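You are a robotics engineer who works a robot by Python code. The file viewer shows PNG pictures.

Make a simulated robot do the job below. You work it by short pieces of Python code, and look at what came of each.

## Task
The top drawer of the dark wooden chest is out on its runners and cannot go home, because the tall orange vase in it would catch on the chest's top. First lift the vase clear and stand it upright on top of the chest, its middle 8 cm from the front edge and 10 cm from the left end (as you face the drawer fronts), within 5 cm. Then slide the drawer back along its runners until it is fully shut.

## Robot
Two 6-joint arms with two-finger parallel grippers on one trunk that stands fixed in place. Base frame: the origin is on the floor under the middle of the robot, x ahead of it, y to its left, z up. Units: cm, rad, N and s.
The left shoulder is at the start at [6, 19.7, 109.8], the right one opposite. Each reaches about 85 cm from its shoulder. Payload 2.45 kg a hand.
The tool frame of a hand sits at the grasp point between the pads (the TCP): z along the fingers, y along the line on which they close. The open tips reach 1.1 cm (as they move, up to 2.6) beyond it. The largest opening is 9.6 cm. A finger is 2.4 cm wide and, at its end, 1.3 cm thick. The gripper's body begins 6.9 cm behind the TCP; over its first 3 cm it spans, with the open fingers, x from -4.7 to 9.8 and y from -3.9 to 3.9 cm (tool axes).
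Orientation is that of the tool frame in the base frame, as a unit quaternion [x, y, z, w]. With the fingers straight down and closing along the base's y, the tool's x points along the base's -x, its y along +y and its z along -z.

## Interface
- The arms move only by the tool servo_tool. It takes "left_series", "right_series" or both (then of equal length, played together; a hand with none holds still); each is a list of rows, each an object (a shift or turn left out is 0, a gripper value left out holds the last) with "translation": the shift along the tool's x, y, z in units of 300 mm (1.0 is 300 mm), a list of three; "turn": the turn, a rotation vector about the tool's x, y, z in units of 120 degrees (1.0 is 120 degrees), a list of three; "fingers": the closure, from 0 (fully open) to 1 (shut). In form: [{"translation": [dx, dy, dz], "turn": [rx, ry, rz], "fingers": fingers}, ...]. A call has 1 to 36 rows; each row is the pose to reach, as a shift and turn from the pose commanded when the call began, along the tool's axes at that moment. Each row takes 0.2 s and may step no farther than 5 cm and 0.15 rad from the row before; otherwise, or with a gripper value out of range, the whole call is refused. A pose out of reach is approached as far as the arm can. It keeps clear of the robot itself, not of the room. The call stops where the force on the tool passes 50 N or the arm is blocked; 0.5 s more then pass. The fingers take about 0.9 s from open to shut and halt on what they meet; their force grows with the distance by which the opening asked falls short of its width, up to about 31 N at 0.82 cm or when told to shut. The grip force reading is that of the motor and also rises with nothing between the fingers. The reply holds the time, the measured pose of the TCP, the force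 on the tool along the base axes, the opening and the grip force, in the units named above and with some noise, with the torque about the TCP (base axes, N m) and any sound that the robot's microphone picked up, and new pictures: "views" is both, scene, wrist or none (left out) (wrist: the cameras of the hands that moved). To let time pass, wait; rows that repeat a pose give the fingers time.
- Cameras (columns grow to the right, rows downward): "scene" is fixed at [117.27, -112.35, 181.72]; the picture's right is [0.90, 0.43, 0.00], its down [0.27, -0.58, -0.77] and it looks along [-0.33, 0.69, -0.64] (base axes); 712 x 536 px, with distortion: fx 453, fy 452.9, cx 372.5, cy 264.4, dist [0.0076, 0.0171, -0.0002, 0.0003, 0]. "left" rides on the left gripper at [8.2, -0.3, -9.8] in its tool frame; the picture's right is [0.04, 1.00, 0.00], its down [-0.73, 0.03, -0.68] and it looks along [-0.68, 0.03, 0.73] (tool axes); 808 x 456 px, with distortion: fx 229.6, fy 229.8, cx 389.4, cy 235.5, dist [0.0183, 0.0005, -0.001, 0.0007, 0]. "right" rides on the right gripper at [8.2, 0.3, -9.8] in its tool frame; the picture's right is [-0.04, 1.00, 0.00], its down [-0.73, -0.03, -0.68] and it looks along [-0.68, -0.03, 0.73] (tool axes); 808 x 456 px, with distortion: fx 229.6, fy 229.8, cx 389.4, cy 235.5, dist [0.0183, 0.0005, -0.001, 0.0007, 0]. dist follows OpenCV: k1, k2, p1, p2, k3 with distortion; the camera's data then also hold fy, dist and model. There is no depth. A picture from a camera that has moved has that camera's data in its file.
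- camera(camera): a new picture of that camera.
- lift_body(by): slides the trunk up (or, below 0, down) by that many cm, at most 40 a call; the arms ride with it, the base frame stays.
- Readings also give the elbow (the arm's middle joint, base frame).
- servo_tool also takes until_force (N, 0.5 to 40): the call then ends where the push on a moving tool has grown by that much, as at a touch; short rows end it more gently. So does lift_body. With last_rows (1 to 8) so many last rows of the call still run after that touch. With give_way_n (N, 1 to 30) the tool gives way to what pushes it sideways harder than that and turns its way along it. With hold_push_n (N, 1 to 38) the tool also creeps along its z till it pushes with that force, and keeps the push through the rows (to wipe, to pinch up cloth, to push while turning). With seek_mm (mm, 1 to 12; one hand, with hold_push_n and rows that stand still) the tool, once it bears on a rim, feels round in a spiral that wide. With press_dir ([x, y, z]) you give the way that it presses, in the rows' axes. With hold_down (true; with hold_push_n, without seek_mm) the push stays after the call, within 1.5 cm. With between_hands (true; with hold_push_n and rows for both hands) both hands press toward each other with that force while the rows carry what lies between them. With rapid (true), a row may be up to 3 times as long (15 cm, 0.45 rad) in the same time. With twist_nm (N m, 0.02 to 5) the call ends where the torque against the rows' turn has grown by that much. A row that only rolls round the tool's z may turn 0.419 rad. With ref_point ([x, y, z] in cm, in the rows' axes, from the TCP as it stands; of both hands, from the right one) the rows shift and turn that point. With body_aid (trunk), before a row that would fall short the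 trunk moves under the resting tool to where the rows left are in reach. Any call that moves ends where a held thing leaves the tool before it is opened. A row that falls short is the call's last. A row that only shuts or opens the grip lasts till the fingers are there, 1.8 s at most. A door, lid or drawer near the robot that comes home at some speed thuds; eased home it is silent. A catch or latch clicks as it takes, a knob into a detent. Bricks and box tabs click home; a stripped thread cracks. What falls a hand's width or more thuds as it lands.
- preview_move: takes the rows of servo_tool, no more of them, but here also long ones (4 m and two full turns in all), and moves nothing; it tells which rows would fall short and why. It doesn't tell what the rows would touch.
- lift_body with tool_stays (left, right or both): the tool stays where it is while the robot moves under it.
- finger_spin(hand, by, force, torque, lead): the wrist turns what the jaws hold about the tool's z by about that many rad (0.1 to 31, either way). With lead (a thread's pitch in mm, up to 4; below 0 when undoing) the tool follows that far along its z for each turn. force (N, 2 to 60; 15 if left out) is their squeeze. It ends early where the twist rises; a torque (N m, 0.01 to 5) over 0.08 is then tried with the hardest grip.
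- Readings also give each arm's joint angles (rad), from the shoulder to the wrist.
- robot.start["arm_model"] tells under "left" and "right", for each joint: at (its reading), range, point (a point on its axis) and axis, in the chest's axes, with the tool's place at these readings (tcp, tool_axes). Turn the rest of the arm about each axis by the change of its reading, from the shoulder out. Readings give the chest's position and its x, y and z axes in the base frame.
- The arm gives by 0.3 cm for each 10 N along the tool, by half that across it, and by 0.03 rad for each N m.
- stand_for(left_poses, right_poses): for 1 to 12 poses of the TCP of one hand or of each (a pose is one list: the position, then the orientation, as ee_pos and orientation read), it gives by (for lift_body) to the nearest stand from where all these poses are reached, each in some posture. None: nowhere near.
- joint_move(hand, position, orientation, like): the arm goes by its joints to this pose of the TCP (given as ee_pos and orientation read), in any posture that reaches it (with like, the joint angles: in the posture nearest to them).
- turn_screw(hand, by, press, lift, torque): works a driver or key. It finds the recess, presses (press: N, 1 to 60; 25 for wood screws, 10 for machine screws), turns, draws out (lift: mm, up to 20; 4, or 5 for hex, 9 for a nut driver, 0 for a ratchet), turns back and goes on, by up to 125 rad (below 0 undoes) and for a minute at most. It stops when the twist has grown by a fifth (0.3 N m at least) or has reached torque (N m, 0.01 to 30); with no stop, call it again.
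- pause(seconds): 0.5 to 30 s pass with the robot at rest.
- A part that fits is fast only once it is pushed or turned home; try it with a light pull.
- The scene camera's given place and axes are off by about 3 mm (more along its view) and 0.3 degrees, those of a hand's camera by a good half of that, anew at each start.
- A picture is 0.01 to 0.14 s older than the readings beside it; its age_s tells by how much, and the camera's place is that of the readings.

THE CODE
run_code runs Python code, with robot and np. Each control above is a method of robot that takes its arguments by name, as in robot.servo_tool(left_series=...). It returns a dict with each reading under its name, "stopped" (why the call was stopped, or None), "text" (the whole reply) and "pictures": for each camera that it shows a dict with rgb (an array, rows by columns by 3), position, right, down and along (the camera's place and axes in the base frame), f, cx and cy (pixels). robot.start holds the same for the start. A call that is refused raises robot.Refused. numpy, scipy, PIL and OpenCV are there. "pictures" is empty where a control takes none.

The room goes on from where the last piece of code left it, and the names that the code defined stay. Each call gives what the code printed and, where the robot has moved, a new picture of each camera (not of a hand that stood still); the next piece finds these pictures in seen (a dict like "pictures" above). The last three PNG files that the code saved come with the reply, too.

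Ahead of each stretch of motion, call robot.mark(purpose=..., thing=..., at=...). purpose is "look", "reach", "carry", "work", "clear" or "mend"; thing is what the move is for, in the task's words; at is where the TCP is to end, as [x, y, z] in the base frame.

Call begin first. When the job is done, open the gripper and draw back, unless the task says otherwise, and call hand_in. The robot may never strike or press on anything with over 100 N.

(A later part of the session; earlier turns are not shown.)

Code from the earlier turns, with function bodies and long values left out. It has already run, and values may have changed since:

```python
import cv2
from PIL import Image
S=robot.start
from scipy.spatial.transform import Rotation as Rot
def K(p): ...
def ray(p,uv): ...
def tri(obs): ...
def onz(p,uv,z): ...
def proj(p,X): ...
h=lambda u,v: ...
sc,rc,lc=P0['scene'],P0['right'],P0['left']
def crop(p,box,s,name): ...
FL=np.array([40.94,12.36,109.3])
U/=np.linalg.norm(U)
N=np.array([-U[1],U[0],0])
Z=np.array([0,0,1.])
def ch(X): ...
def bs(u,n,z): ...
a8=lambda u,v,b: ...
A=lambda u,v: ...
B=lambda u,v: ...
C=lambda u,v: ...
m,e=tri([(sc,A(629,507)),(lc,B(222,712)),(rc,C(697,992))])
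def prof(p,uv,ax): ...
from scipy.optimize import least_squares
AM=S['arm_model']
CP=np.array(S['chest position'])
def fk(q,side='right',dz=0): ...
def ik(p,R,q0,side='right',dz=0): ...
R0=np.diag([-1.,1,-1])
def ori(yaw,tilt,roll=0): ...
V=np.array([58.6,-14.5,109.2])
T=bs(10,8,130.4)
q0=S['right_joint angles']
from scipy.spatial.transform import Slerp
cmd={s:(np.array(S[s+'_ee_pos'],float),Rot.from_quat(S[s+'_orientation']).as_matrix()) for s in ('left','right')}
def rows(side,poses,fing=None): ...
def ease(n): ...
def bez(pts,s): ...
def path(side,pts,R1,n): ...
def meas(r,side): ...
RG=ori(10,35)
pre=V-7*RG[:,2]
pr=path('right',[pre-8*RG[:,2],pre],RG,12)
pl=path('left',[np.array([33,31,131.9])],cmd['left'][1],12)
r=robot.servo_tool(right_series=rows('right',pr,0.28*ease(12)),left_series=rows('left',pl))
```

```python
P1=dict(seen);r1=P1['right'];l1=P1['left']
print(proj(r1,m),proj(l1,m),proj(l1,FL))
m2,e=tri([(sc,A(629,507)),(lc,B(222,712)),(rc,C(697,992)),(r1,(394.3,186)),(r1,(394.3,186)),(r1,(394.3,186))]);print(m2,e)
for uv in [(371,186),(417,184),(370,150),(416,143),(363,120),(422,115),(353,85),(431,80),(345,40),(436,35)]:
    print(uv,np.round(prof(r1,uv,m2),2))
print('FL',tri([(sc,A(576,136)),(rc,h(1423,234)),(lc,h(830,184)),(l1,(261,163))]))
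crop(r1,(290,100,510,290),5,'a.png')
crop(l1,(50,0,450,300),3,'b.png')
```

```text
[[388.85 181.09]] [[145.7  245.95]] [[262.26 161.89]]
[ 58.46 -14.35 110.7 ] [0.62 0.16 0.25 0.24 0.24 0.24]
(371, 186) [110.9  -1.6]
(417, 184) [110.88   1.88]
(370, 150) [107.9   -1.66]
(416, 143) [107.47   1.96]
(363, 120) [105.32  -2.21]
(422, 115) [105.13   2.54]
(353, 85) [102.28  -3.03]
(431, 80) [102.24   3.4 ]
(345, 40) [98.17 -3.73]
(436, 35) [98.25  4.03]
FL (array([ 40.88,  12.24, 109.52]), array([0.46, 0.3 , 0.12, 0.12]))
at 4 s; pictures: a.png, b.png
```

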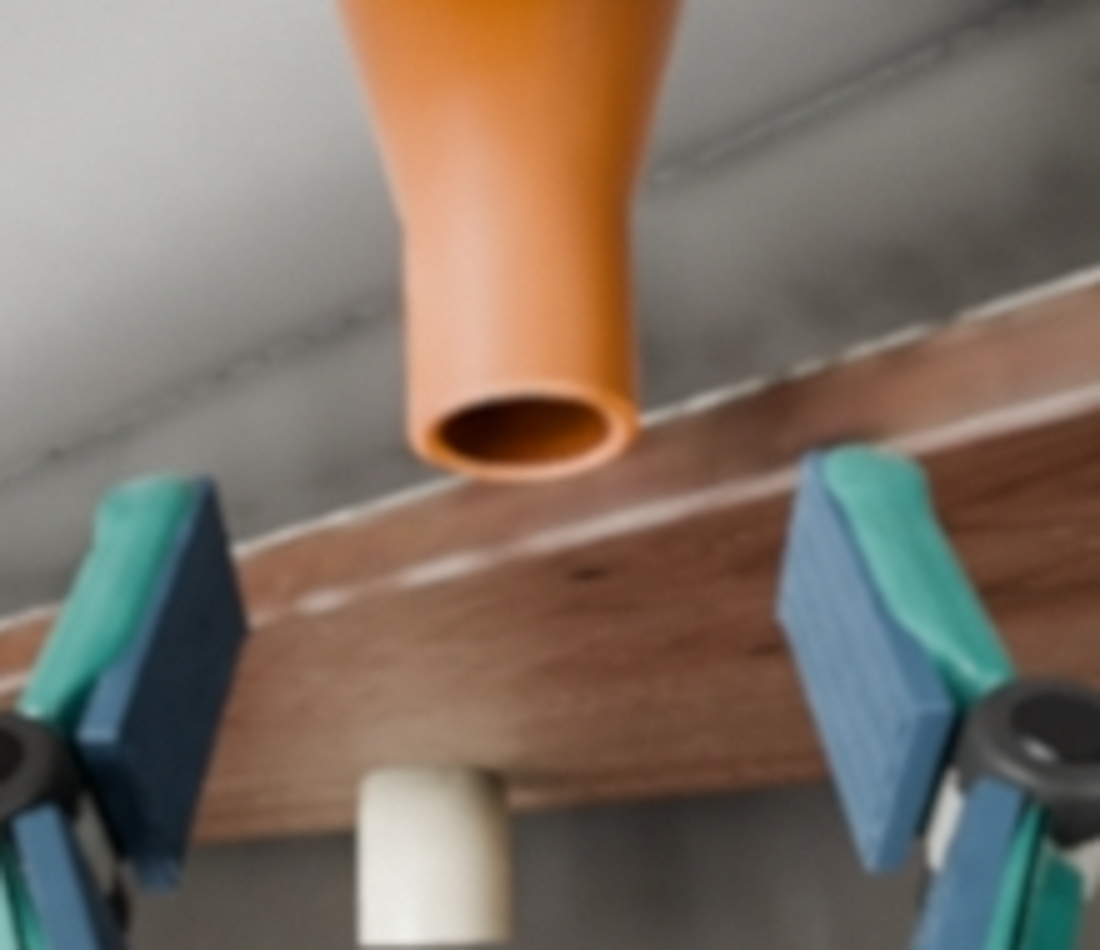

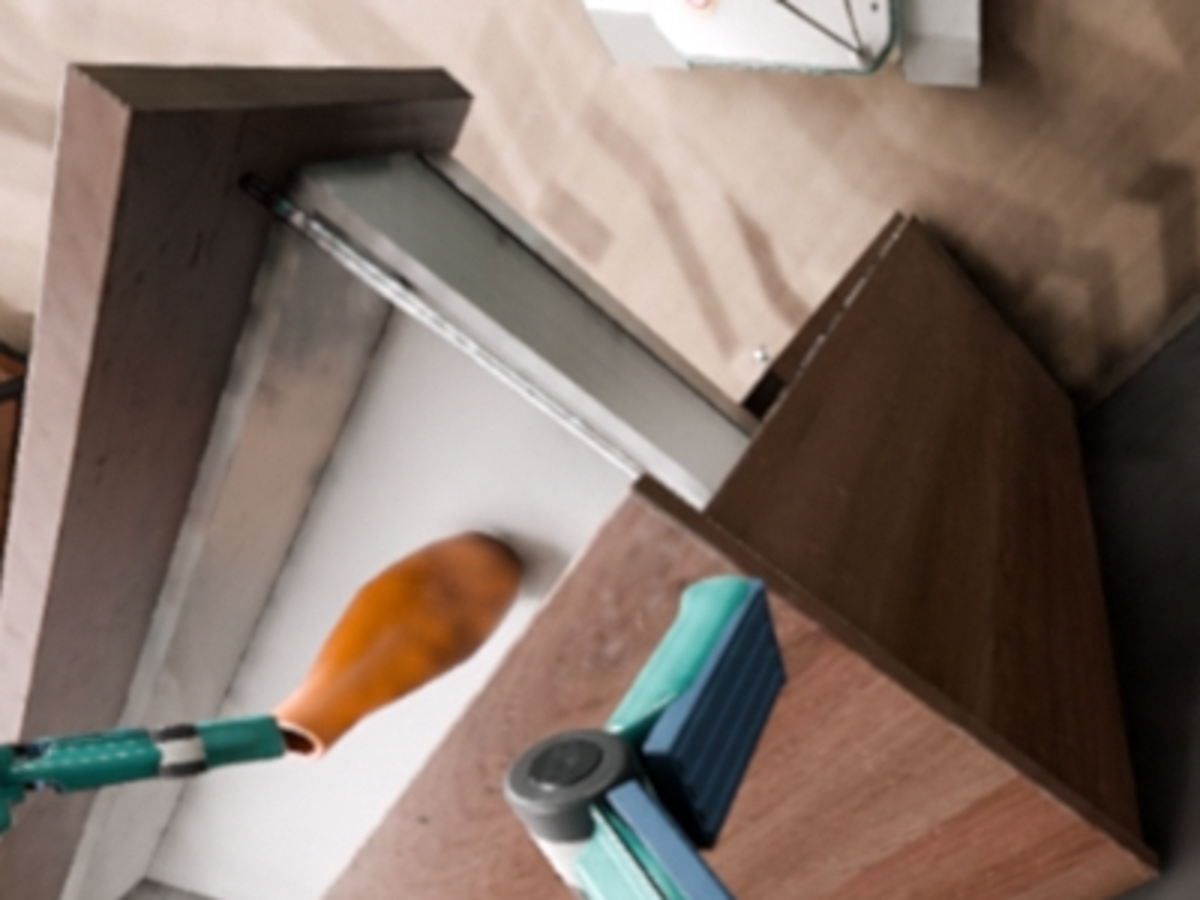

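```python
V=np.array([58.55,-14.22,109.15])
robot.mark(purpose='reach',thing='tall orange vase',at=V.tolist())
pr=path('right',[V],RG,6)
f=list(0.28+0.14*ease(6))
r=robot.servo_tool(right_series=rows('right',pr+[pr[-1]],f+[1.0]))
cmd['right']=pr[-1]
print(r['text'])
```

```text
time: 6.1
left_ee_pos: [33.07, 30.97, 131.95]
left_orientation: [0.0, 1.0, -0.001, 0.0]
left_force: [0.7, 0.3, -0.6]
left_wrist_torque: [-0.01, 0.01, -0.04]
left_gripper_width: 9.6
left_grasp_force: 0.0
left_joint angles: [-0.173, -0.066, 0.0, 1.33, -0.367, 1.918, 0.052]
left_elbow: [7.49, 30.91, 141.35]
right_ee_pos: [58.52, -14.36, 109.27]
right_orientation: [-0.085, 0.95, 0.029, 0.299]
right_force: [-0.4, -0.2, 1.0]
right_wrist_torque: [0.01, 0.03, 0.0]
right_gripper_width: 4.63
right_grasp_force: 30.6
right_joint angles: [-0.222, 0.386, 0.0, 1.822, -0.726, 0.475, 0.513]
right_elbow: [21.48, -26.33, 138.94]
right joints allow a turn about the tool's z of: [2.443, -3.491]
trunk travel left (down, up): [-57.3, 1.7]
chest position: [0.05, -0.04, 109.59]
chest axes: [[1.0, -0.0001, -0.0003], [0.0001, 1.0, 0.0], [0.0003, 0.0, 1.0]]
at 6 s; pictures: scene, right
```

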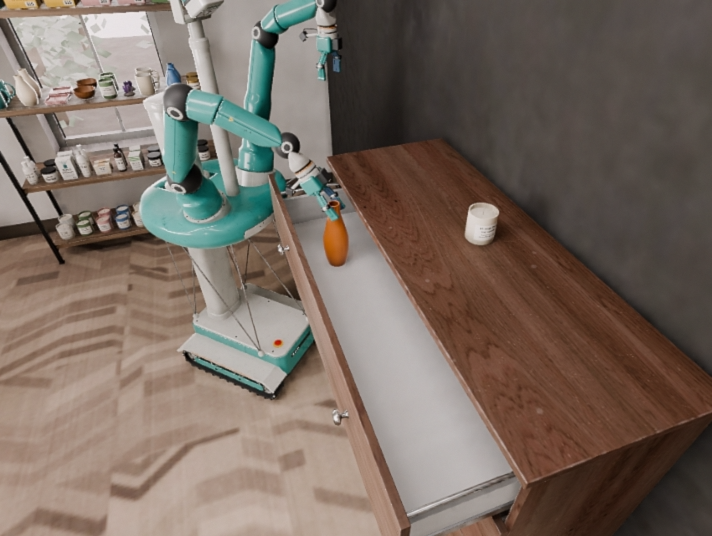

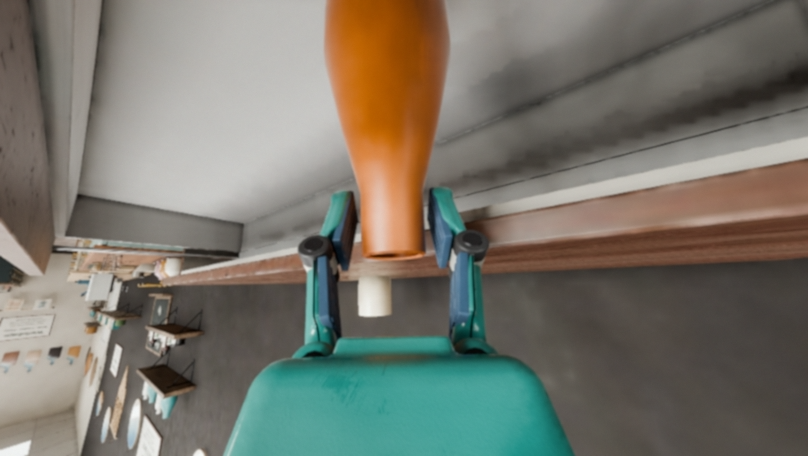

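```python
G0=dict(seen)
up=V+25.0*Z-1.2*N
robot.mark(purpose='carry',thing='tall orange vase',at=up.tolist())
pr=path('right',[V+5*Z,V+12*Z-1.2*N,up],RG,16)
r=robot.servo_tool(right_series=rows('right',pr))
if not r['stopped']: cmd['right']=pr[-1]
print(r['stopped']);print(r['text'])
```

```text
None
time: 9.6
left_ee_pos: [33.12, 30.96, 131.94]
left_orientation: [0.0, 1.0, -0.001, 0.0]
left_force: [0.0, -0.2, 0.8]
left_wrist_torque: [-0.02, 0.02, -0.04]
left_gripper_width: 9.6
left_grasp_force: 0.1
left_joint angles: [-0.173, -0.066, 0.0, 1.33, -0.367, 1.918, 0.054]
left_elbow: [7.49, 30.91, 141.35]
right_ee_pos: [57.57, -15.33, 134.29]
right_orientation: [-0.084, 0.95, 0.028, 0.299]
right_force: [-0.1, 0.9, -4.1]
right_wrist_torque: [-0.02, -0.01, 0.02]
right_gripper_width: 4.63
right_grasp_force: 30.6
right_joint angles: [-0.407, 0.367, 0.0, 0.993, -0.419, 1.3, 0.133]
right_elbow: [19.92, -24.28, 139.96]
right joints allow a turn about the tool's z of: [2.793, -3.142]
trunk travel left (down, up): [-57.3, 1.7]
chest position: [0.1, -0.04, 109.59]
chest axes: [[1.0, -0.0001, -0.0007], [0.0001, 1.0, 0.0001], [0.0007, -0.0001, 1.0]]
at 10 s; pictures: scene, right
```

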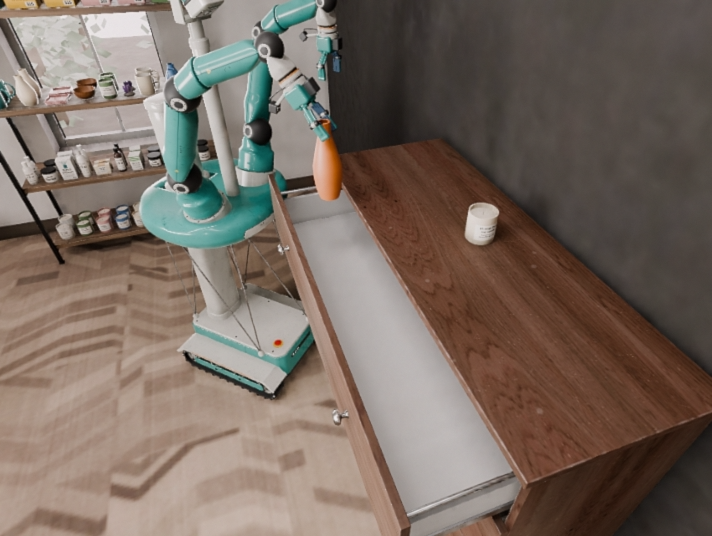

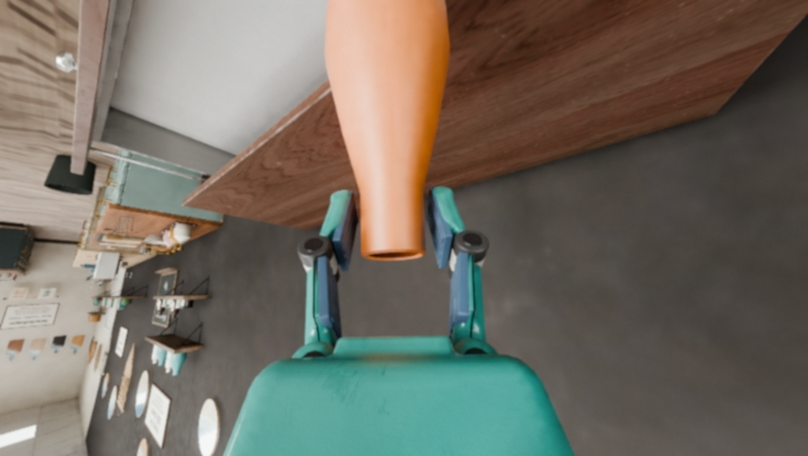

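```python
s2=seen['scene'];l2=robot.camera(camera='left')['pictures']['left']
pc,_=meas(r,'right')
def circ(c,rad): a=np.linspace(0,2*np.pi,40);return np.c_[c[0]+rad*np.cos(a),c[1]+rad*np.sin(a),np.full(40,c[2])]
def over(p,box,s,name,curves):
    im=Image.fromarray(p['rgb']).crop(box);im=np.array(im.resize((im.width*s,im.height*s),Image.BICUBIC))
    for c in curves:
        uv=(proj(p,c)-np.array(box[:2])+.5)*s-.5
        cv2.polylines(im,[uv.round().astype(np.int32)],False,(0,255,0),1)
    Image.fromarray(im).save(name)
cs=[circ([pc[0],pc[1],113.3],2.4),circ([pc[0],pc[1],135.7],1.75)]
over(s2,(280,100,390,210),8,'a.png',cs)
over(l2,(0,200,280,400),4,'b.png',cs)
```

```text
at 10 s; pictures: a.png, b.png
```

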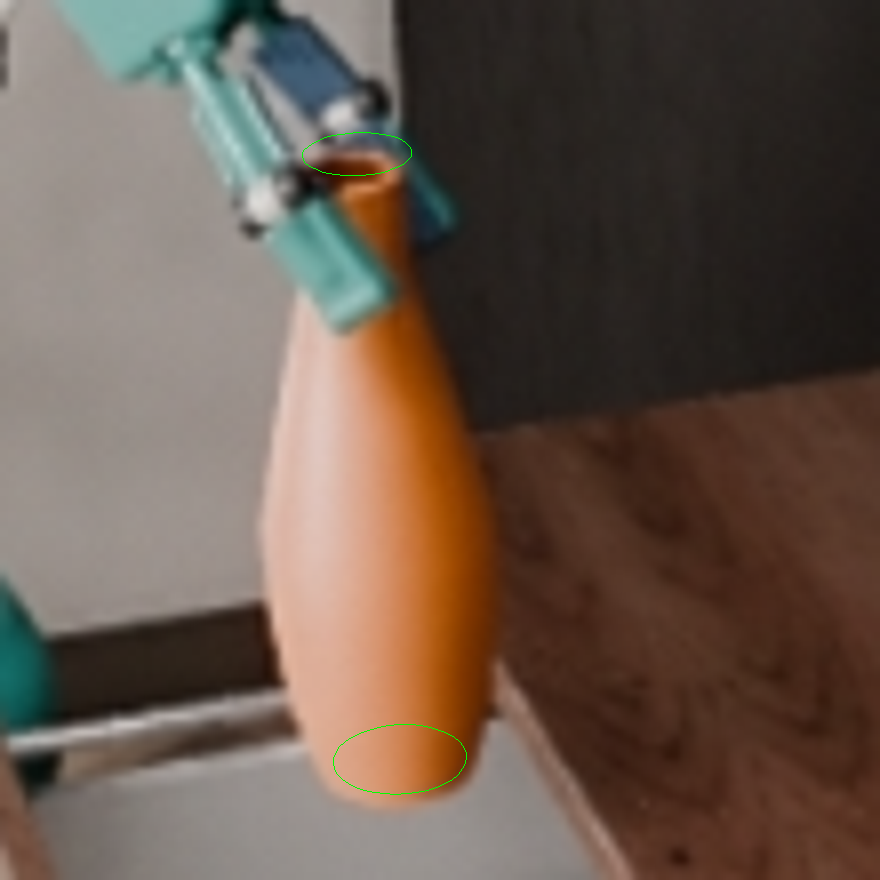

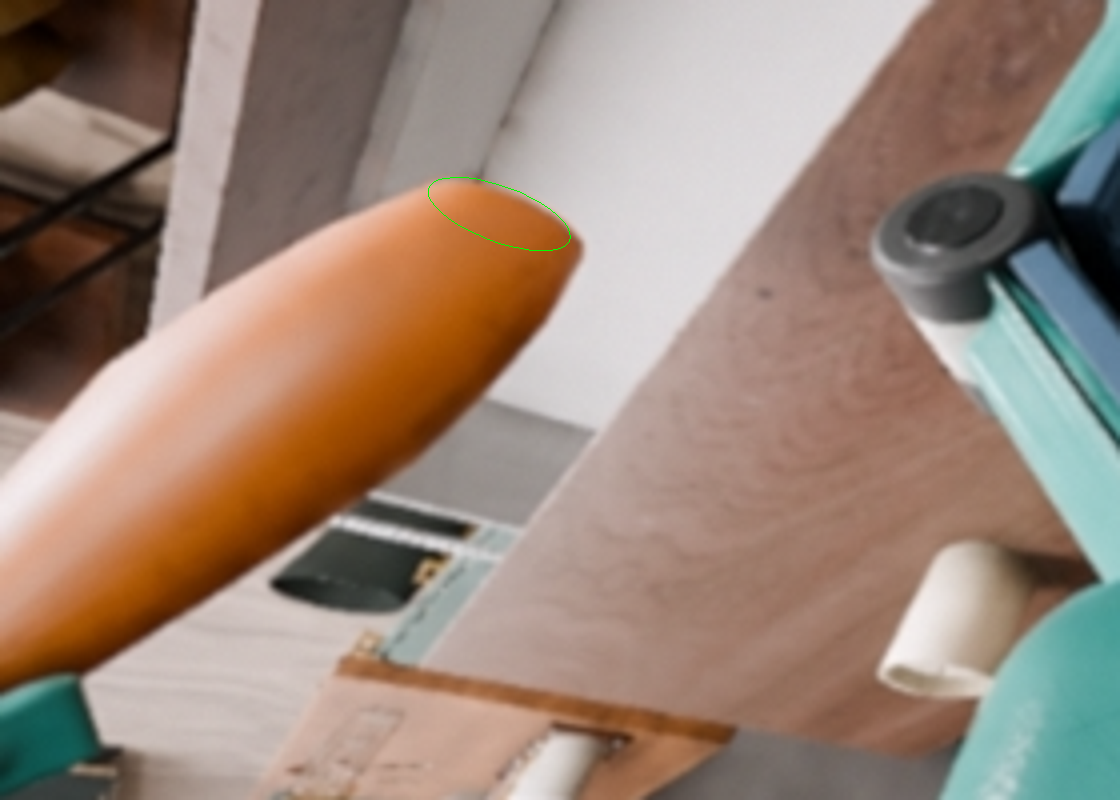

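```python
RS=ori(35,35)
T=bs(10,8,130.2)
robot.mark(purpose='carry',thing='tall orange vase',at=T.tolist())
pr=path('right',[0.5*(up+T+4*Z)+0.5*Z,T+4.5*Z,T+1.3*Z],RS,15)
r=robot.servo_tool(right_series=rows('right',pr))
print(r['stopped'],r['right_ee_pos'],r['right_force'],r['right_gripper_width'])
if not r['stopped'] and r['right_gripper_width']>4.4 and np.linalg.norm(meas(r,'right')[0]-pr[-1][0])<0.8:
    cmd['right']=pr[-1]
    pd=[(cmd['right'][0]-0.2*(i+1)*Z,RS) for i in range(12)]
    r=robot.servo_tool(right_series=rows('right',pd),until_force=3.5)
    print(r['stopped']);print(r['text'])
```

```text
None [53.61, 10.85, 131.56] [-0.2, 0.0, -3.2] 4.63
stopped in row 8 (right hand): the force on the tool changed by as much as was asked; the commanded pose now lies on the row's line, as far along as the tool got
time: 14.9
left_ee_pos: [33.1, 30.98, 131.94]
left_orientation: [0.0, 1.0, -0.001, 0.0]
left_force: [0.7, 0.5, 0.0]
left_wrist_torque: [0.05, -0.02, -0.01]
left_gripper_width: 9.6
left_grasp_force: 0.1
left_joint angles: [-0.173, -0.066, 0.0, 1.33, -0.367, 1.918, 0.052]
left_elbow: [7.49, 30.91, 141.35]
right_ee_pos: [53.47, 10.79, 130.65]
right_orientation: [-0.287, 0.909, 0.093, 0.287]
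right_force: [-0.2, 1.1, -0.9]
right_wrist_torque: [0.06, -0.06, 0.0]
right_gripper_width: 4.63
right_grasp_force: 30.3
right_joint angles: [-0.759, 0.634, 0.0, 0.923, -0.325, 1.213, 0.117]
right_elbow: [22.58, -13.2, 138.84]
right joints allow a turn about the tool's z of: [2.793, -3.142]
trunk travel left (down, up): [-57.3, 1.7]
chest position: [0.08, -0.03, 109.59]
chest axes: [[1.0, 0.0, -0.0005], [0.0, 1.0, -0.0001], [0.0005, 0.0001, 1.0]]
stopped in row 8 (right hand): the force on the tool changed by as much as was asked; the commanded pose now lies on the row's line, as far along as the tool got
at 15 s; pictures: scene, right
```

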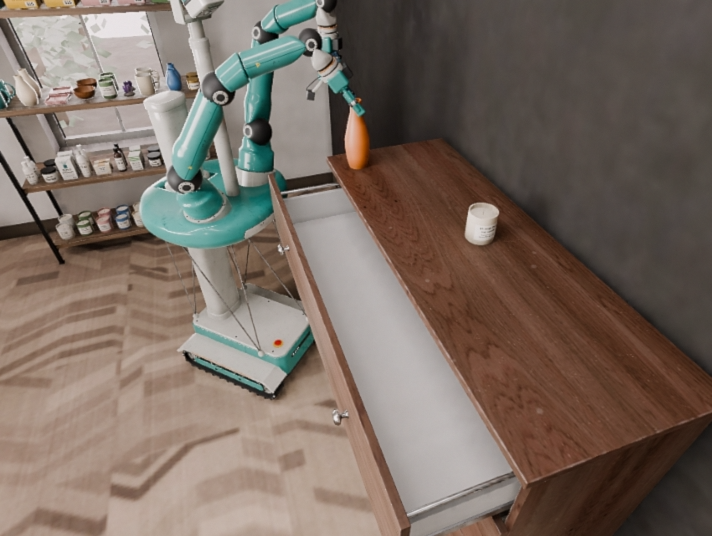

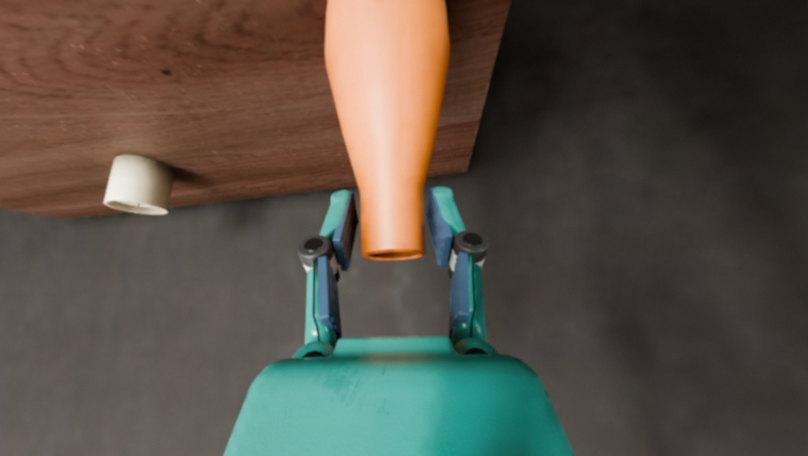

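```python
pc,_=meas(r,'right')
cmd['right']=(np.array([T[0],T[1],pc[2]-0.05]),RS)
l3=robot.camera(camera='left')['pictures']['left']
over(l3,(130,130,430,430),3,'b.png',[circ([pc[0],pc[1],109.6],2.6),circ([pc[0],pc[1],132.1],1.75)])
RP=ori(40,48)
pp=bs(42,-26.5,101)
q=r['right_joint angles']
hd=np.array([np.cos(np.radians(35)),np.sin(np.radians(35)),0])
back=cmd['right'][0]-8*hd+2*Z
for nm,p,R in (('back',back,RS),('mid',bs(28,-20,126),ori(38,42)),('mid2',bs(40,-28,112),RP),('pre',pp,RP),('half',bs(42,-13,101),RP),('end',bs(42,-1,101),RP)):
    q,e=ik(p,R,q);print(nm,p,q,round(e,2),'elbow',fk(q)[2][3],'wrist',fk(q)[2][5])
# drawer front's top-left corners
L=lambda u,v:(50+(u+.5)/3-.5,(v+.5)/3-.5)
for a,b in (((108,280),(68,66)),((152,270),(130,110))):
    x,e=tri([(sc,A(*a)),(l1,L(*b))]);print(ch(x),e)
def onu(p,uv,u):
    o,d=ray(p,uv);return ch(o+d*(u-(o-FL)@U)/(d@U))
for uv in ((68,66),(130,110),(442,69),(472,97)): print(onu(l1,L(*uv),1.3))
```

```text
back [ 47.11   6.32 132.6 ] [-0.8   0.37  0.    1.25 -0.35  1.17  0.18] 0.0 elbow [ 16.77 -19.57 141.65] wrist [ 36.69  -0.97 150.75]
mid [ 46.5 -21.6 126. ] [-0.03 -0.1   0.    1.77  0.15  0.92 -0.79] 0.0 elbow [  6.1  -31.3  141.37] wrist [ 34.81 -30.72 142.47]
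mid2 [ 49.29 -35.75 112.  ] [ 0.56  0.15  0.    1.81  0.69  0.88 -1.74] 0.0 elbow [ 13.12 -35.1  138.87] wrist [ 36.67 -46.33 126.83]
pre [ 51.76 -36.11 101.  ] [ 0.61  0.38  0.    1.85  0.89  0.71 -2.06] 0.0 elbow [ 18.97 -38.47 134.57] wrist [ 39.15 -46.69 115.83]
half [ 61.34 -26.59 101.  ] [ 0.32  0.55  0.    1.7   0.87  0.53 -1.82] 0.0 elbow [ 25.48 -35.02 132.6 ] wrist [ 48.72 -37.17 115.83]
end [ 69.84 -18.13 101.  ] [ 0.12  0.77  0.    1.39  0.67  0.48 -1.46] 0.0 elbow [ 31.69 -30.13 128.92] wrist [ 57.23 -28.71 115.83]
[  1.75 -21.36 106.85] [0.08 0.08]
[  1.61 -19.58 106.97] [0.04 0.04]
[  1.3  -20.87 107.46]
[  1.3  -19.37 107.38]
[  1.3  -20.83  85.93]
[  1.3  -19.24  85.95]
at 15 s; pictures: b.png
```

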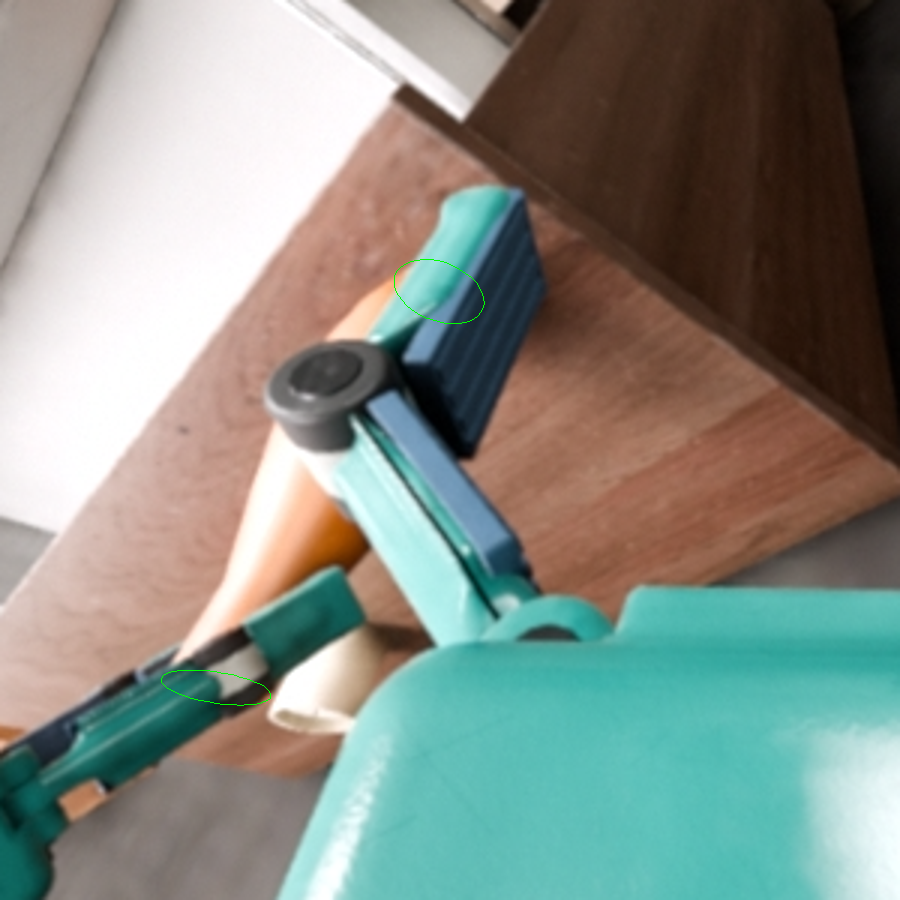

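```python
robot.mark(purpose='clear',thing='tall orange vase',at=back.tolist())
pr=path('right',[back],RS,6)
r=robot.servo_tool(right_series=rows('right',[cmd['right']]+pr,0.15))
if not r['stopped']: cmd['right']=pr[-1]
print(r['stopped'],back);print(r['text'])
```

```text
None [ 47.11   6.32 132.6 ]
time: 17.1
left_ee_pos: [33.09, 30.98, 131.94]
left_orientation: [0.0, 1.0, -0.001, 0.0]
left_force: [0.5, -0.9, 0.1]
left_wrist_torque: [0.0, 0.02, -0.01]
left_gripper_width: 9.6
left_grasp_force: 0.1
left_joint angles: [-0.173, -0.066, 0.0, 1.33, -0.367, 1.918, 0.052]
left_elbow: [7.49, 30.91, 141.35]
right_ee_pos: [46.92, 6.22, 132.57]
right_orientation: [-0.287, 0.909, 0.093, 0.288]
right_force: [0.6, -0.4, 0.1]
right_wrist_torque: [-0.01, -0.02, 0.01]
right_gripper_width: 8.15
right_grasp_force: 0.0
right_joint angles: [-0.801, 0.363, 0.0, 1.253, -0.349, 1.171, 0.182]
right_elbow: [16.43, -19.82, 141.91]
right joints allow a turn about the tool's z of: [2.793, -3.142]
trunk travel left (down, up): [-57.3, 1.7]
chest position: [0.07, -0.03, 109.59]
chest axes: [[1.0, 0.0, -0.0004], [0.0, 1.0, -0.0001], [0.0004, 0.0001, 1.0]]
at 17 s; pictures: scene, right
```

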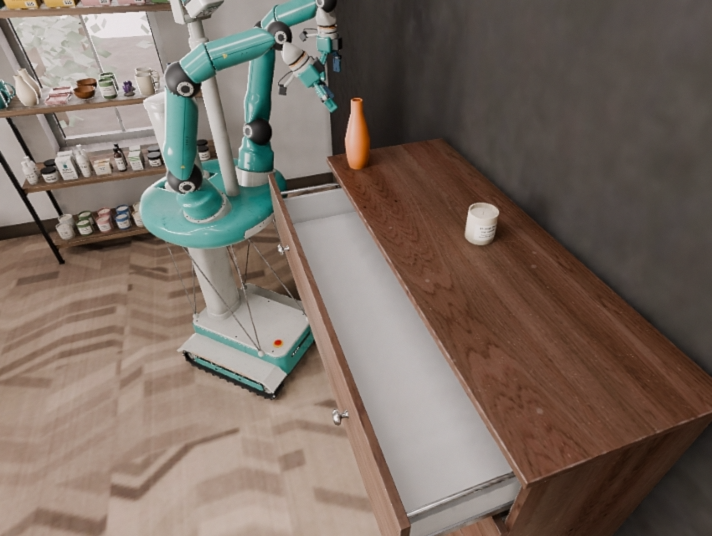

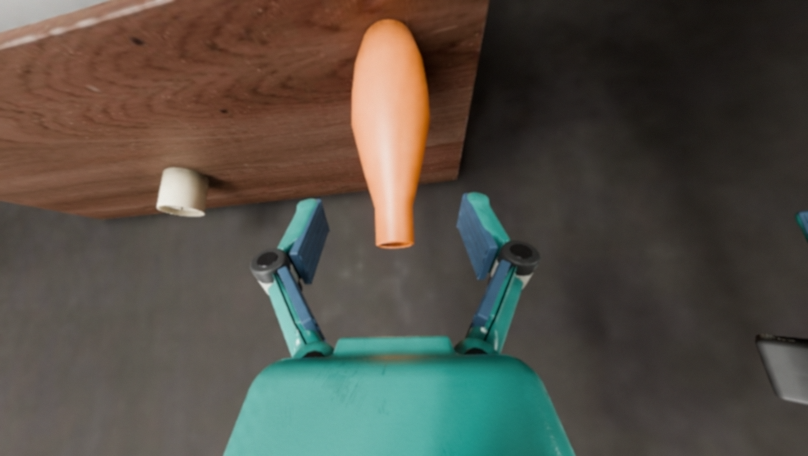

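```python
x,e=tri([(seen['scene'],(357,99.5)),(seen['right'],(394.5,244))]);print('vase mouth (from left, from front, z)',ch(x),e)
RP=ori(40,48)
pp=bs(42,-26.0,101)
pr=path('right',[bs(18,-14,131),bs(42,-36,122),pp],RP,20)
f=np.clip(0.15+0.85*(np.arange(20)-4)/10,0.15,1)
prev=cmd['right'][0]
for p,R in pr:
    print(ch(p),round(np.linalg.norm(p-prev),1),'tip',ch(p+R@np.array([-1.2,0,2.6])),'body',ch(p+R@np.array([9.8,0,-6.9])));prev=p
print(robot.preview_move(right_series=rows('right',pr+[(bs(42,-13,101),RP),(bs(42,-1,101),RP)],list(f)+[1,1]))['text'])
```

```text
vase mouth (from left, from front, z) [ 10.     8.01 131.9 ] [0.46 0.46]
[  8.81  -0.14 132.57] 0.3 tip [  9.23   2.3  131.13] body [  6.77 -11.95 132.58]
[  9.35  -0.93 132.47] 1.0 tip [  9.77   1.51 131.04] body [  7.32 -12.75 132.43]
[ 10.29  -2.25 132.27] 1.6 tip [ 10.7    0.2  130.86] body [  8.3  -14.07 132.15]
[ 11.68  -4.11 131.94] 2.3 tip [ 12.09  -1.64 130.55] body [  9.73 -15.93 131.71]
[ 13.57  -6.47 131.41] 3.1 tip [ 13.97  -3.98 130.05] body [ 11.67 -18.3  131.04]
[ 15.95  -9.27 130.63] 3.8 tip [ 16.34  -6.76 129.3 ] body [ 14.12 -21.1  130.1 ]
[ 18.79 -12.4  129.54] 4.4 tip [ 19.17  -9.86 128.26] body [ 17.03 -24.23 128.83]
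[ 21.99 -15.69 128.1 ] 4.8 tip [ 22.35 -13.14 126.86] body [ 20.3  -27.52 127.19]
[ 25.4  -18.96 126.28] 5.1 tip [ 25.74 -16.38 125.08] body [ 23.79 -30.79 125.17]
[ 28.83 -21.99 124.07] 5.1 tip [ 29.16 -19.38 122.92] body [ 27.3  -33.8  122.75]
[ 32.09 -24.57 121.51] 4.9 tip [ 32.41 -21.95 120.41] body [ 30.65 -36.37 119.98]
[ 35.   -26.55 118.66] 4.5 tip [ 35.3  -23.91 117.6 ] body [ 33.64 -38.33 116.92]
[ 37.42 -27.85 115.61] 4.1 tip [ 37.71 -25.18 114.59] body [ 36.14 -39.6  113.67]
[ 39.28 -28.45 112.5 ] 3.7 tip [ 39.55 -25.78 111.52] body [ 38.07 -40.19 110.38]
[ 40.58 -28.46 109.47] 3.3 tip [ 40.84 -25.77 108.53] body [ 39.43 -40.17 107.19]
[ 41.38 -28.02 106.69] 2.9 tip [ 41.63 -25.32 105.78] body [ 40.29 -39.71 104.28]
[ 41.79 -27.36 104.33] 2.5 tip [ 42.03 -24.64 103.45] body [ 40.75 -39.03 101.81]
[ 41.96 -26.68 102.52] 1.9 tip [ 42.19 -23.96 101.66] body [ 40.95 -38.33  99.92]
[ 42.   -26.18 101.39] 1.2 tip [ 42.23 -23.46 100.53] body [ 41.01 -37.83  98.74]
[ 42. -26. 101.] 0.4 tip [ 42.23 -23.27 100.15] body [ 41.01 -37.64  98.33]
every row is in reach
at 17 s; pictures: scene
```

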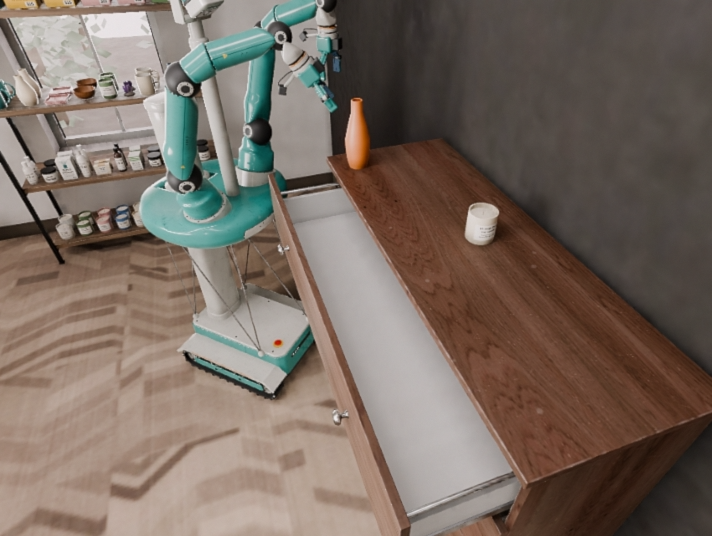

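```python
pr=path('right',[bs(18,-14,131),bs(42,-36,122),pp],RP,22)
f=np.clip(0.15+0.85*(np.arange(22)-4)/11,0.15,1)
robot.mark(purpose='reach',thing='top drawer',at=pp.tolist())
r=robot.servo_tool(right_series=rows('right',pr,f))
if not r['stopped']: cmd['right']=pr[-1]
print(r['stopped'],ch(r['right_ee_pos']));print(r['text'])
```

```text
None [ 42.1  -26.14 101.05]
time: 21.9
left_ee_pos: [33.09, 30.96, 131.95]
left_orientation: [0.0, 1.0, -0.001, 0.0]
left_force: [-0.4, -0.1, 0.2]
left_wrist_torque: [0.01, -0.01, -0.01]
left_gripper_width: 9.6
left_grasp_force: 0.0
left_joint angles: [-0.173, -0.066, 0.0, 1.33, -0.367, 1.918, 0.052]
left_elbow: [7.49, 30.91, 141.35]
right_ee_pos: [52.09, -35.92, 101.05]
right_orientation: [-0.314, 0.859, 0.139, 0.38]
right_force: [0.8, 0.2, 0.6]
right_wrist_torque: [0.01, 0.0, 0.03]
right_gripper_width: 0.0
right_grasp_force: 24.8
right_joint angles: [0.599, 0.384, 0.0, 1.841, 0.869, 0.71, -2.032]
right_elbow: [18.99, -38.45, 134.58]
right joints allow a turn about the tool's z of: [5.061, -0.873]
trunk travel left (down, up): [-57.3, 1.7]
chest position: [0.07, -0.04, 109.59]
chest axes: [[1.0, 0.0001, -0.0005], [-0.0001, 1.0, 0.0], [0.0005, 0.0, 1.0]]
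at 22 s; pictures: scene, right
```

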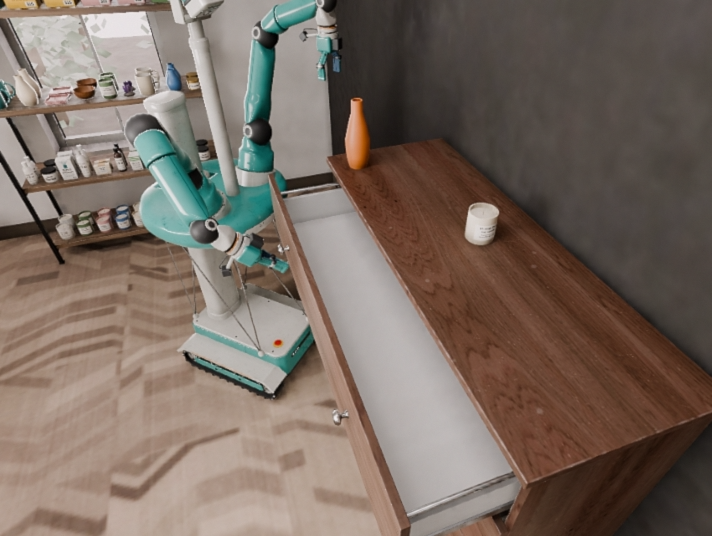

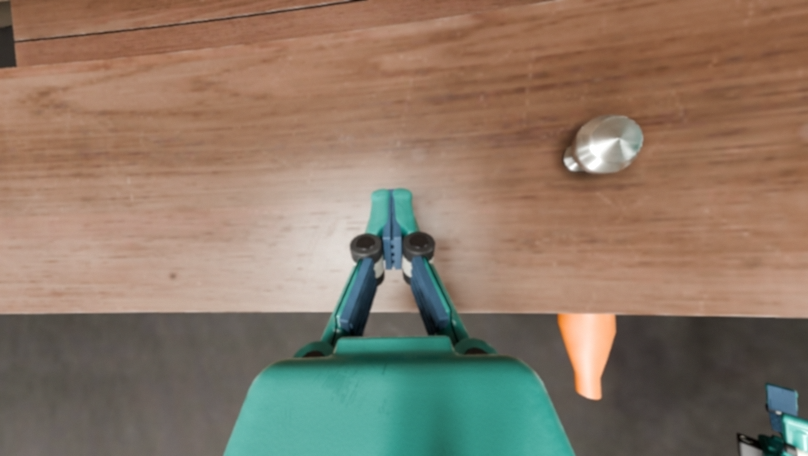

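```python
robot.mark(purpose='work',thing='top drawer',at=bs(42,-2.2,101).tolist())
st=np.r_[0.3,0.5,0.5,0.5,0.5,0.5,0.6,0.8,np.full(15,1.0),0.8,0.6,0.4,0.3,0.2]
ns=-26+np.cumsum(st)
pr=[(bs(42,n,101),RP) for n in ns]
r=robot.servo_tool(right_series=rows('right',pr))
if not r['stopped']: cmd['right']=pr[-1]
print(ns[-1],r['stopped'],ch(r['right_ee_pos']),np.array(r['right_force'])@N);print(r['text'])
```

```text
-4.5 None [ 42.02  -5.34 100.91] -16.063102866479404
time: 27.9
left_ee_pos: [32.8, 30.85, 132.09]
left_orientation: [0.0, 1.0, 0.0, 0.0]
left_force: [0.7, 0.3, 0.1]
left_wrist_torque: [0.0, 0.01, 0.01]
left_gripper_width: 9.6
left_grasp_force: 0.0
left_joint angles: [-0.173, -0.066, 0.0, 1.33, -0.367, 1.918, 0.052]
left_elbow: [7.49, 30.91, 141.35]
right_ee_pos: [66.78, -21.2, 100.91]
right_orientation: [-0.315, 0.859, 0.139, 0.379]
right_force: [-14.3, -8.4, -1.8]
right_wrist_torque: [-0.15, 0.14, 0.19]
right_gripper_width: 0.0
right_grasp_force: 25.1
right_joint angles: [0.183, 0.684, 0.0, 1.506, 0.733, 0.49, -1.576]
right_elbow: [29.55, -32.06, 130.34]
right joints allow a turn about the tool's z of: [4.538, -1.396]
trunk travel left (down, up): [-57.3, 1.7]
chest position: [-0.02, 0.02, 109.78]
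chest axes: [[1.0, 0.0, 0.0009], [0.0, 1.0, 0.0011], [-0.0009, -0.0011, 1.0]]
at 28 s; pictures: scene, right
```

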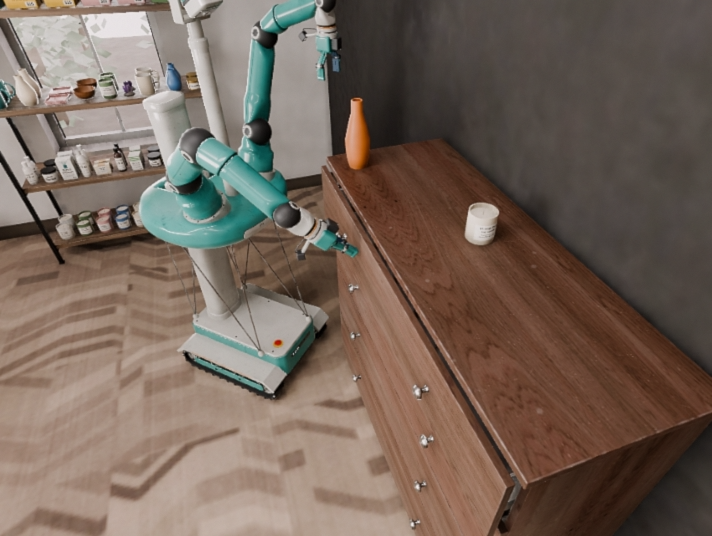

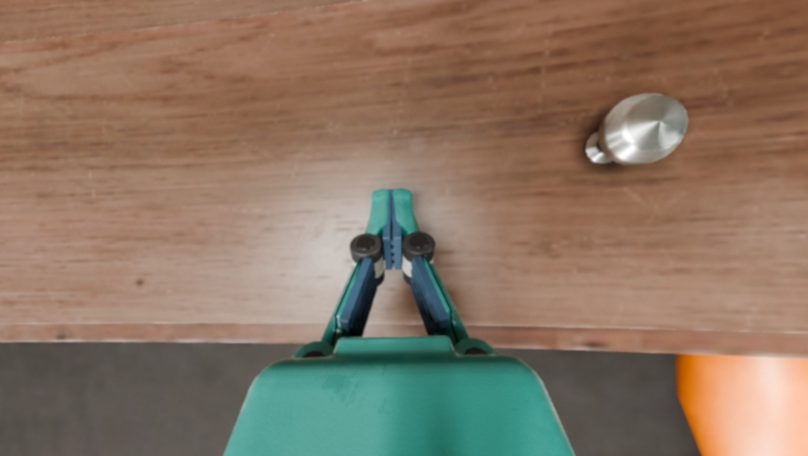

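```python
robot.mark(purpose='work',thing='top drawer',at=bs(42,-2.2,101).tolist())
st=np.r_[np.full(6,0.33),np.full(26,0.14)]
ns=-4.5+np.cumsum(st)
pr=[(bs(42,n,101),RP) for n in ns]
r=robot.servo_tool(right_series=rows('right',pr),until_force=13)
print(ns[-1],r['stopped'],ch(r['right_ee_pos']),np.array(r['right_force'])@N);print(r['text'])
```

```text
1.1199999999999983 stopped in row 23 (right hand): the force on the tool changed by as much as was asked; the commanded pose now lies on the row's line, as far along as the tool got [ 42.11  -1.86 101.  ] -6.087115990385977
time: 32.9
left_ee_pos: [32.83, 30.88, 132.07]
left_orientation: [0.0, 1.0, 0.0, 0.0]
left_force: [-0.6, -1.0, 1.2]
left_wrist_torque: [0.03, -0.01, 0.01]
left_gripper_width: 9.6
left_grasp_force: 0.0
left_joint angles: [-0.173, -0.066, 0.0, 1.33, -0.367, 1.918, 0.052]
left_elbow: [7.11, 30.84, 141.61]
right_ee_pos: [69.31, -18.81, 101.0]
right_orientation: [-0.316, 0.86, 0.138, 0.377]
right_force: [-5.8, -2.8, 0.3]
right_wrist_torque: [0.02, 0.03, 0.06]
right_gripper_width: 0.0
right_grasp_force: 25.0
right_joint angles: [0.131, 0.754, 0.0, 1.4, 0.648, 0.492, -1.445]
right_elbow: [31.23, -30.31, 129.2]
right joints allow a turn about the tool's z of: [4.363, -1.571]
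trunk travel left (down, up): [-57.3, 1.7]
chest position: [0.0, 0.04, 109.78]
chest axes: [[1.0, -0.0001, 0.0007], [0.0001, 1.0, 0.0009], [-0.0007, -0.0009, 1.0]]
heard: click
stopped in row 23 (right hand): the force on the tool changed by as much as was asked; the commanded pose now lies on the row's line, as far along as the tool got
at 33 s; pictures: scene, right
```

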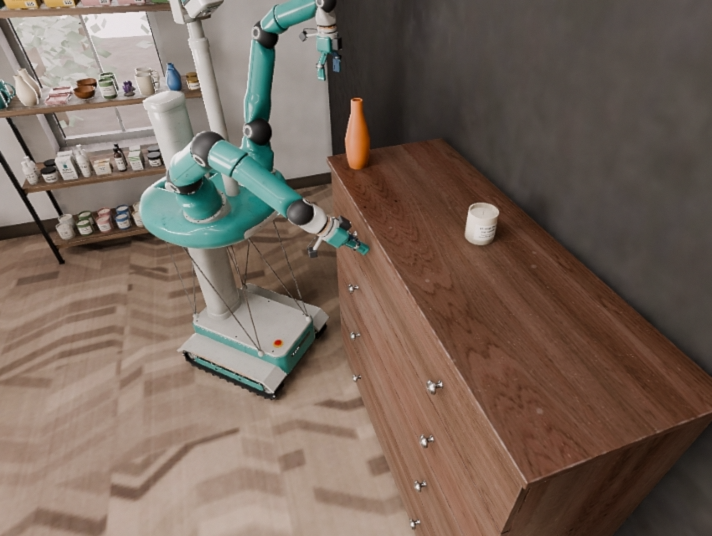

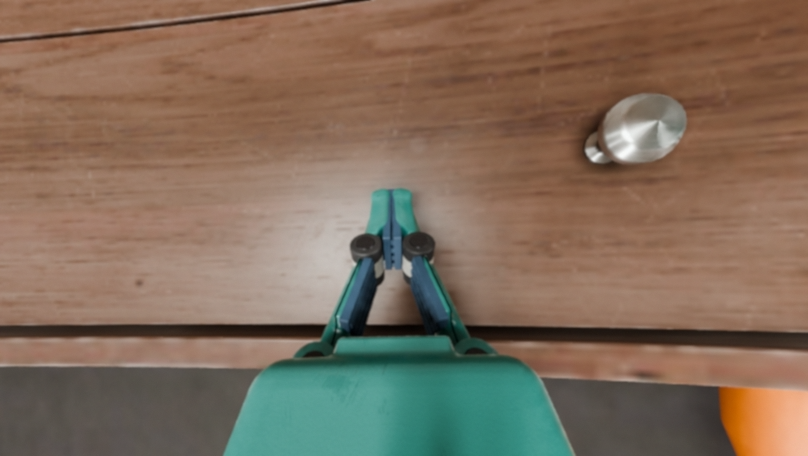

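```python
l4=robot.camera(camera='left')['pictures']['left']
crop(l4,(220,50,400,200),6,'a.png')
crop(seen['scene'],(390,360,570,536),6,'b.png')
```

```text
at 33 s; pictures: a.png, b.png
```

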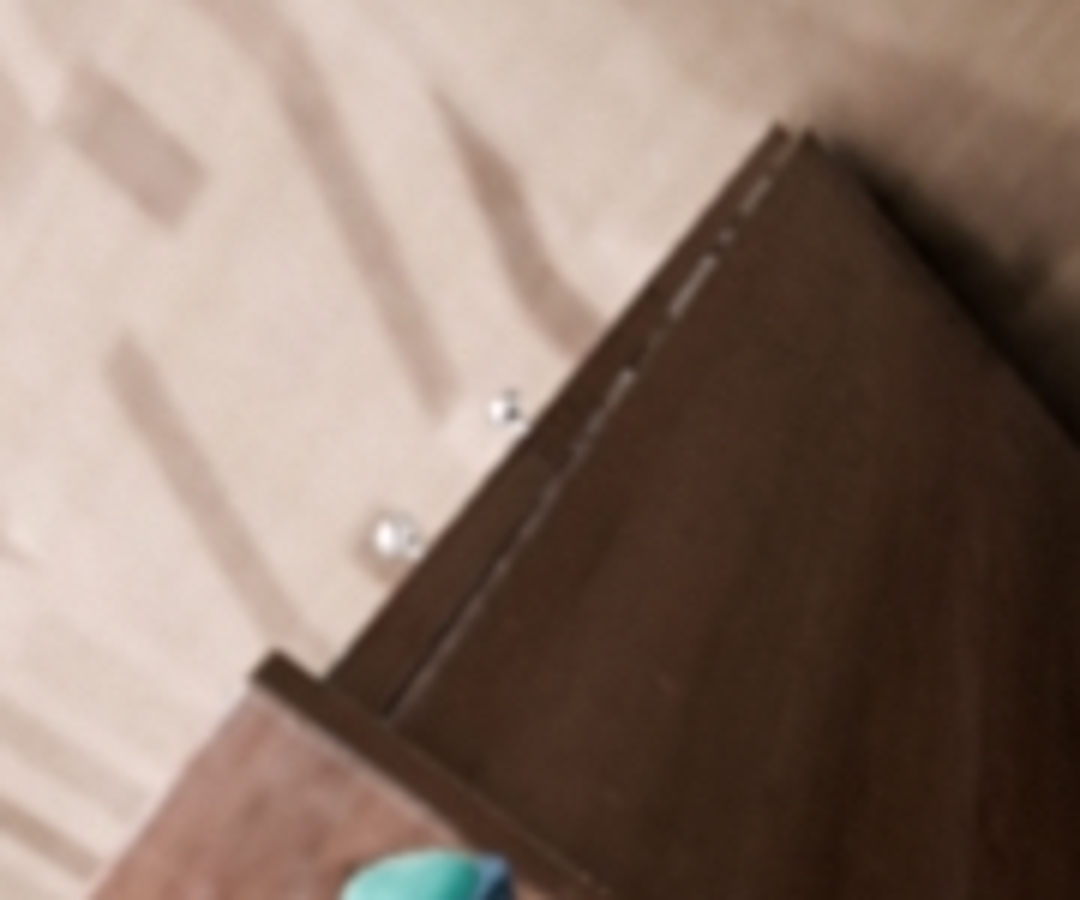

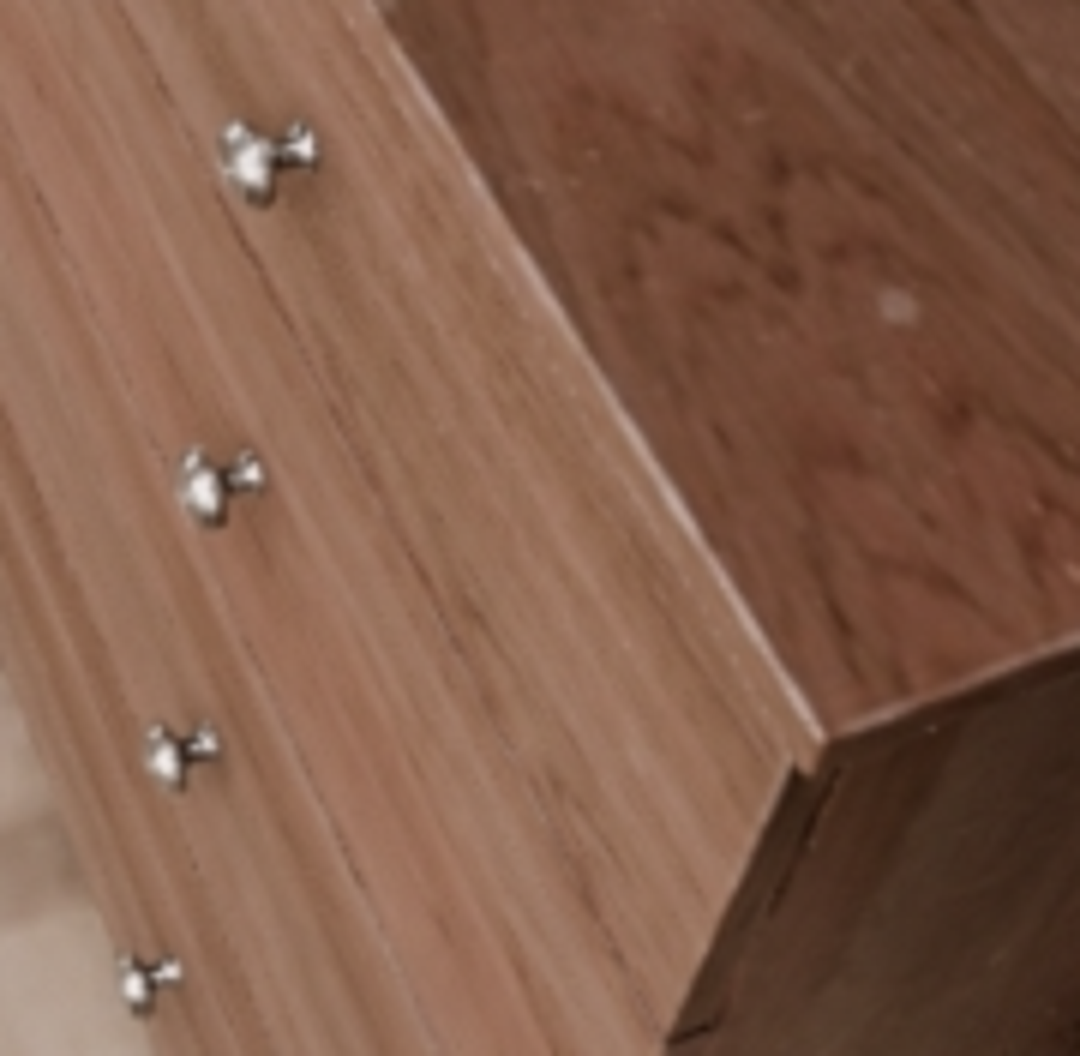

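```python
cmd['right']=(bs(42,-1.7,101),RP)
out=bs(42,-17,106)
robot.mark(purpose='clear',thing='top drawer',at=out.tolist())
pr=path('right',[out],RP,9)
f=np.clip(1-(np.arange(9)-1)/5,0,1)
r=robot.servo_tool(right_series=rows('right',pr,f))
print(r['stopped'],ch(r['right_ee_pos']));print(r['text'])
l5=robot.camera(camera='left')['pictures']['left'];s5=robot.camera(camera='scene')['pictures']['scene']
over(l5,(150,50,450,400),3,'a.png',[circ(bs(10,8,132),1.75)])
over(s5,(310,80,420,190),7,'b.png',[circ(bs(10,8,109.5),5)])
```

```text
None [ 42.01 -16.77 105.98]
time: 35.0
left_ee_pos: [33.04, 30.88, 132.01]
left_orientation: [0.0, 1.0, -0.001, 0.0]
left_force: [-0.2, -0.4, 0.0]
left_wrist_torque: [0.01, 0.03, 0.0]
left_gripper_width: 9.6
left_grasp_force: 0.0
left_joint angles: [-0.173, -0.066, 0.0, 1.33, -0.367, 1.918, 0.052]
left_elbow: [7.38, 30.8, 141.36]
right_ee_pos: [58.67, -29.25, 105.98]
right_orientation: [-0.313, 0.858, 0.138, 0.383]
right_force: [0.4, 0.1, 0.6]
right_wrist_torque: [0.01, -0.01, -0.02]
right_gripper_width: 9.61
right_grasp_force: 0.1
right_joint angles: [0.361, 0.405, 0.0, 1.719, 0.756, 0.635, -1.712]
right_elbow: [21.56, -35.0, 135.16]
right joints allow a turn about the tool's z of: [4.712, -1.222]
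trunk travel left (down, up): [-57.3, 1.7]
chest position: [-0.07, 0.02, 109.59]
chest axes: [[1.0, -0.0001, -0.0004], [0.0001, 1.0, 0.0], [0.0004, 0.0, 1.0]]
at 35 s; pictures: scene, right, a.png, b.png
```

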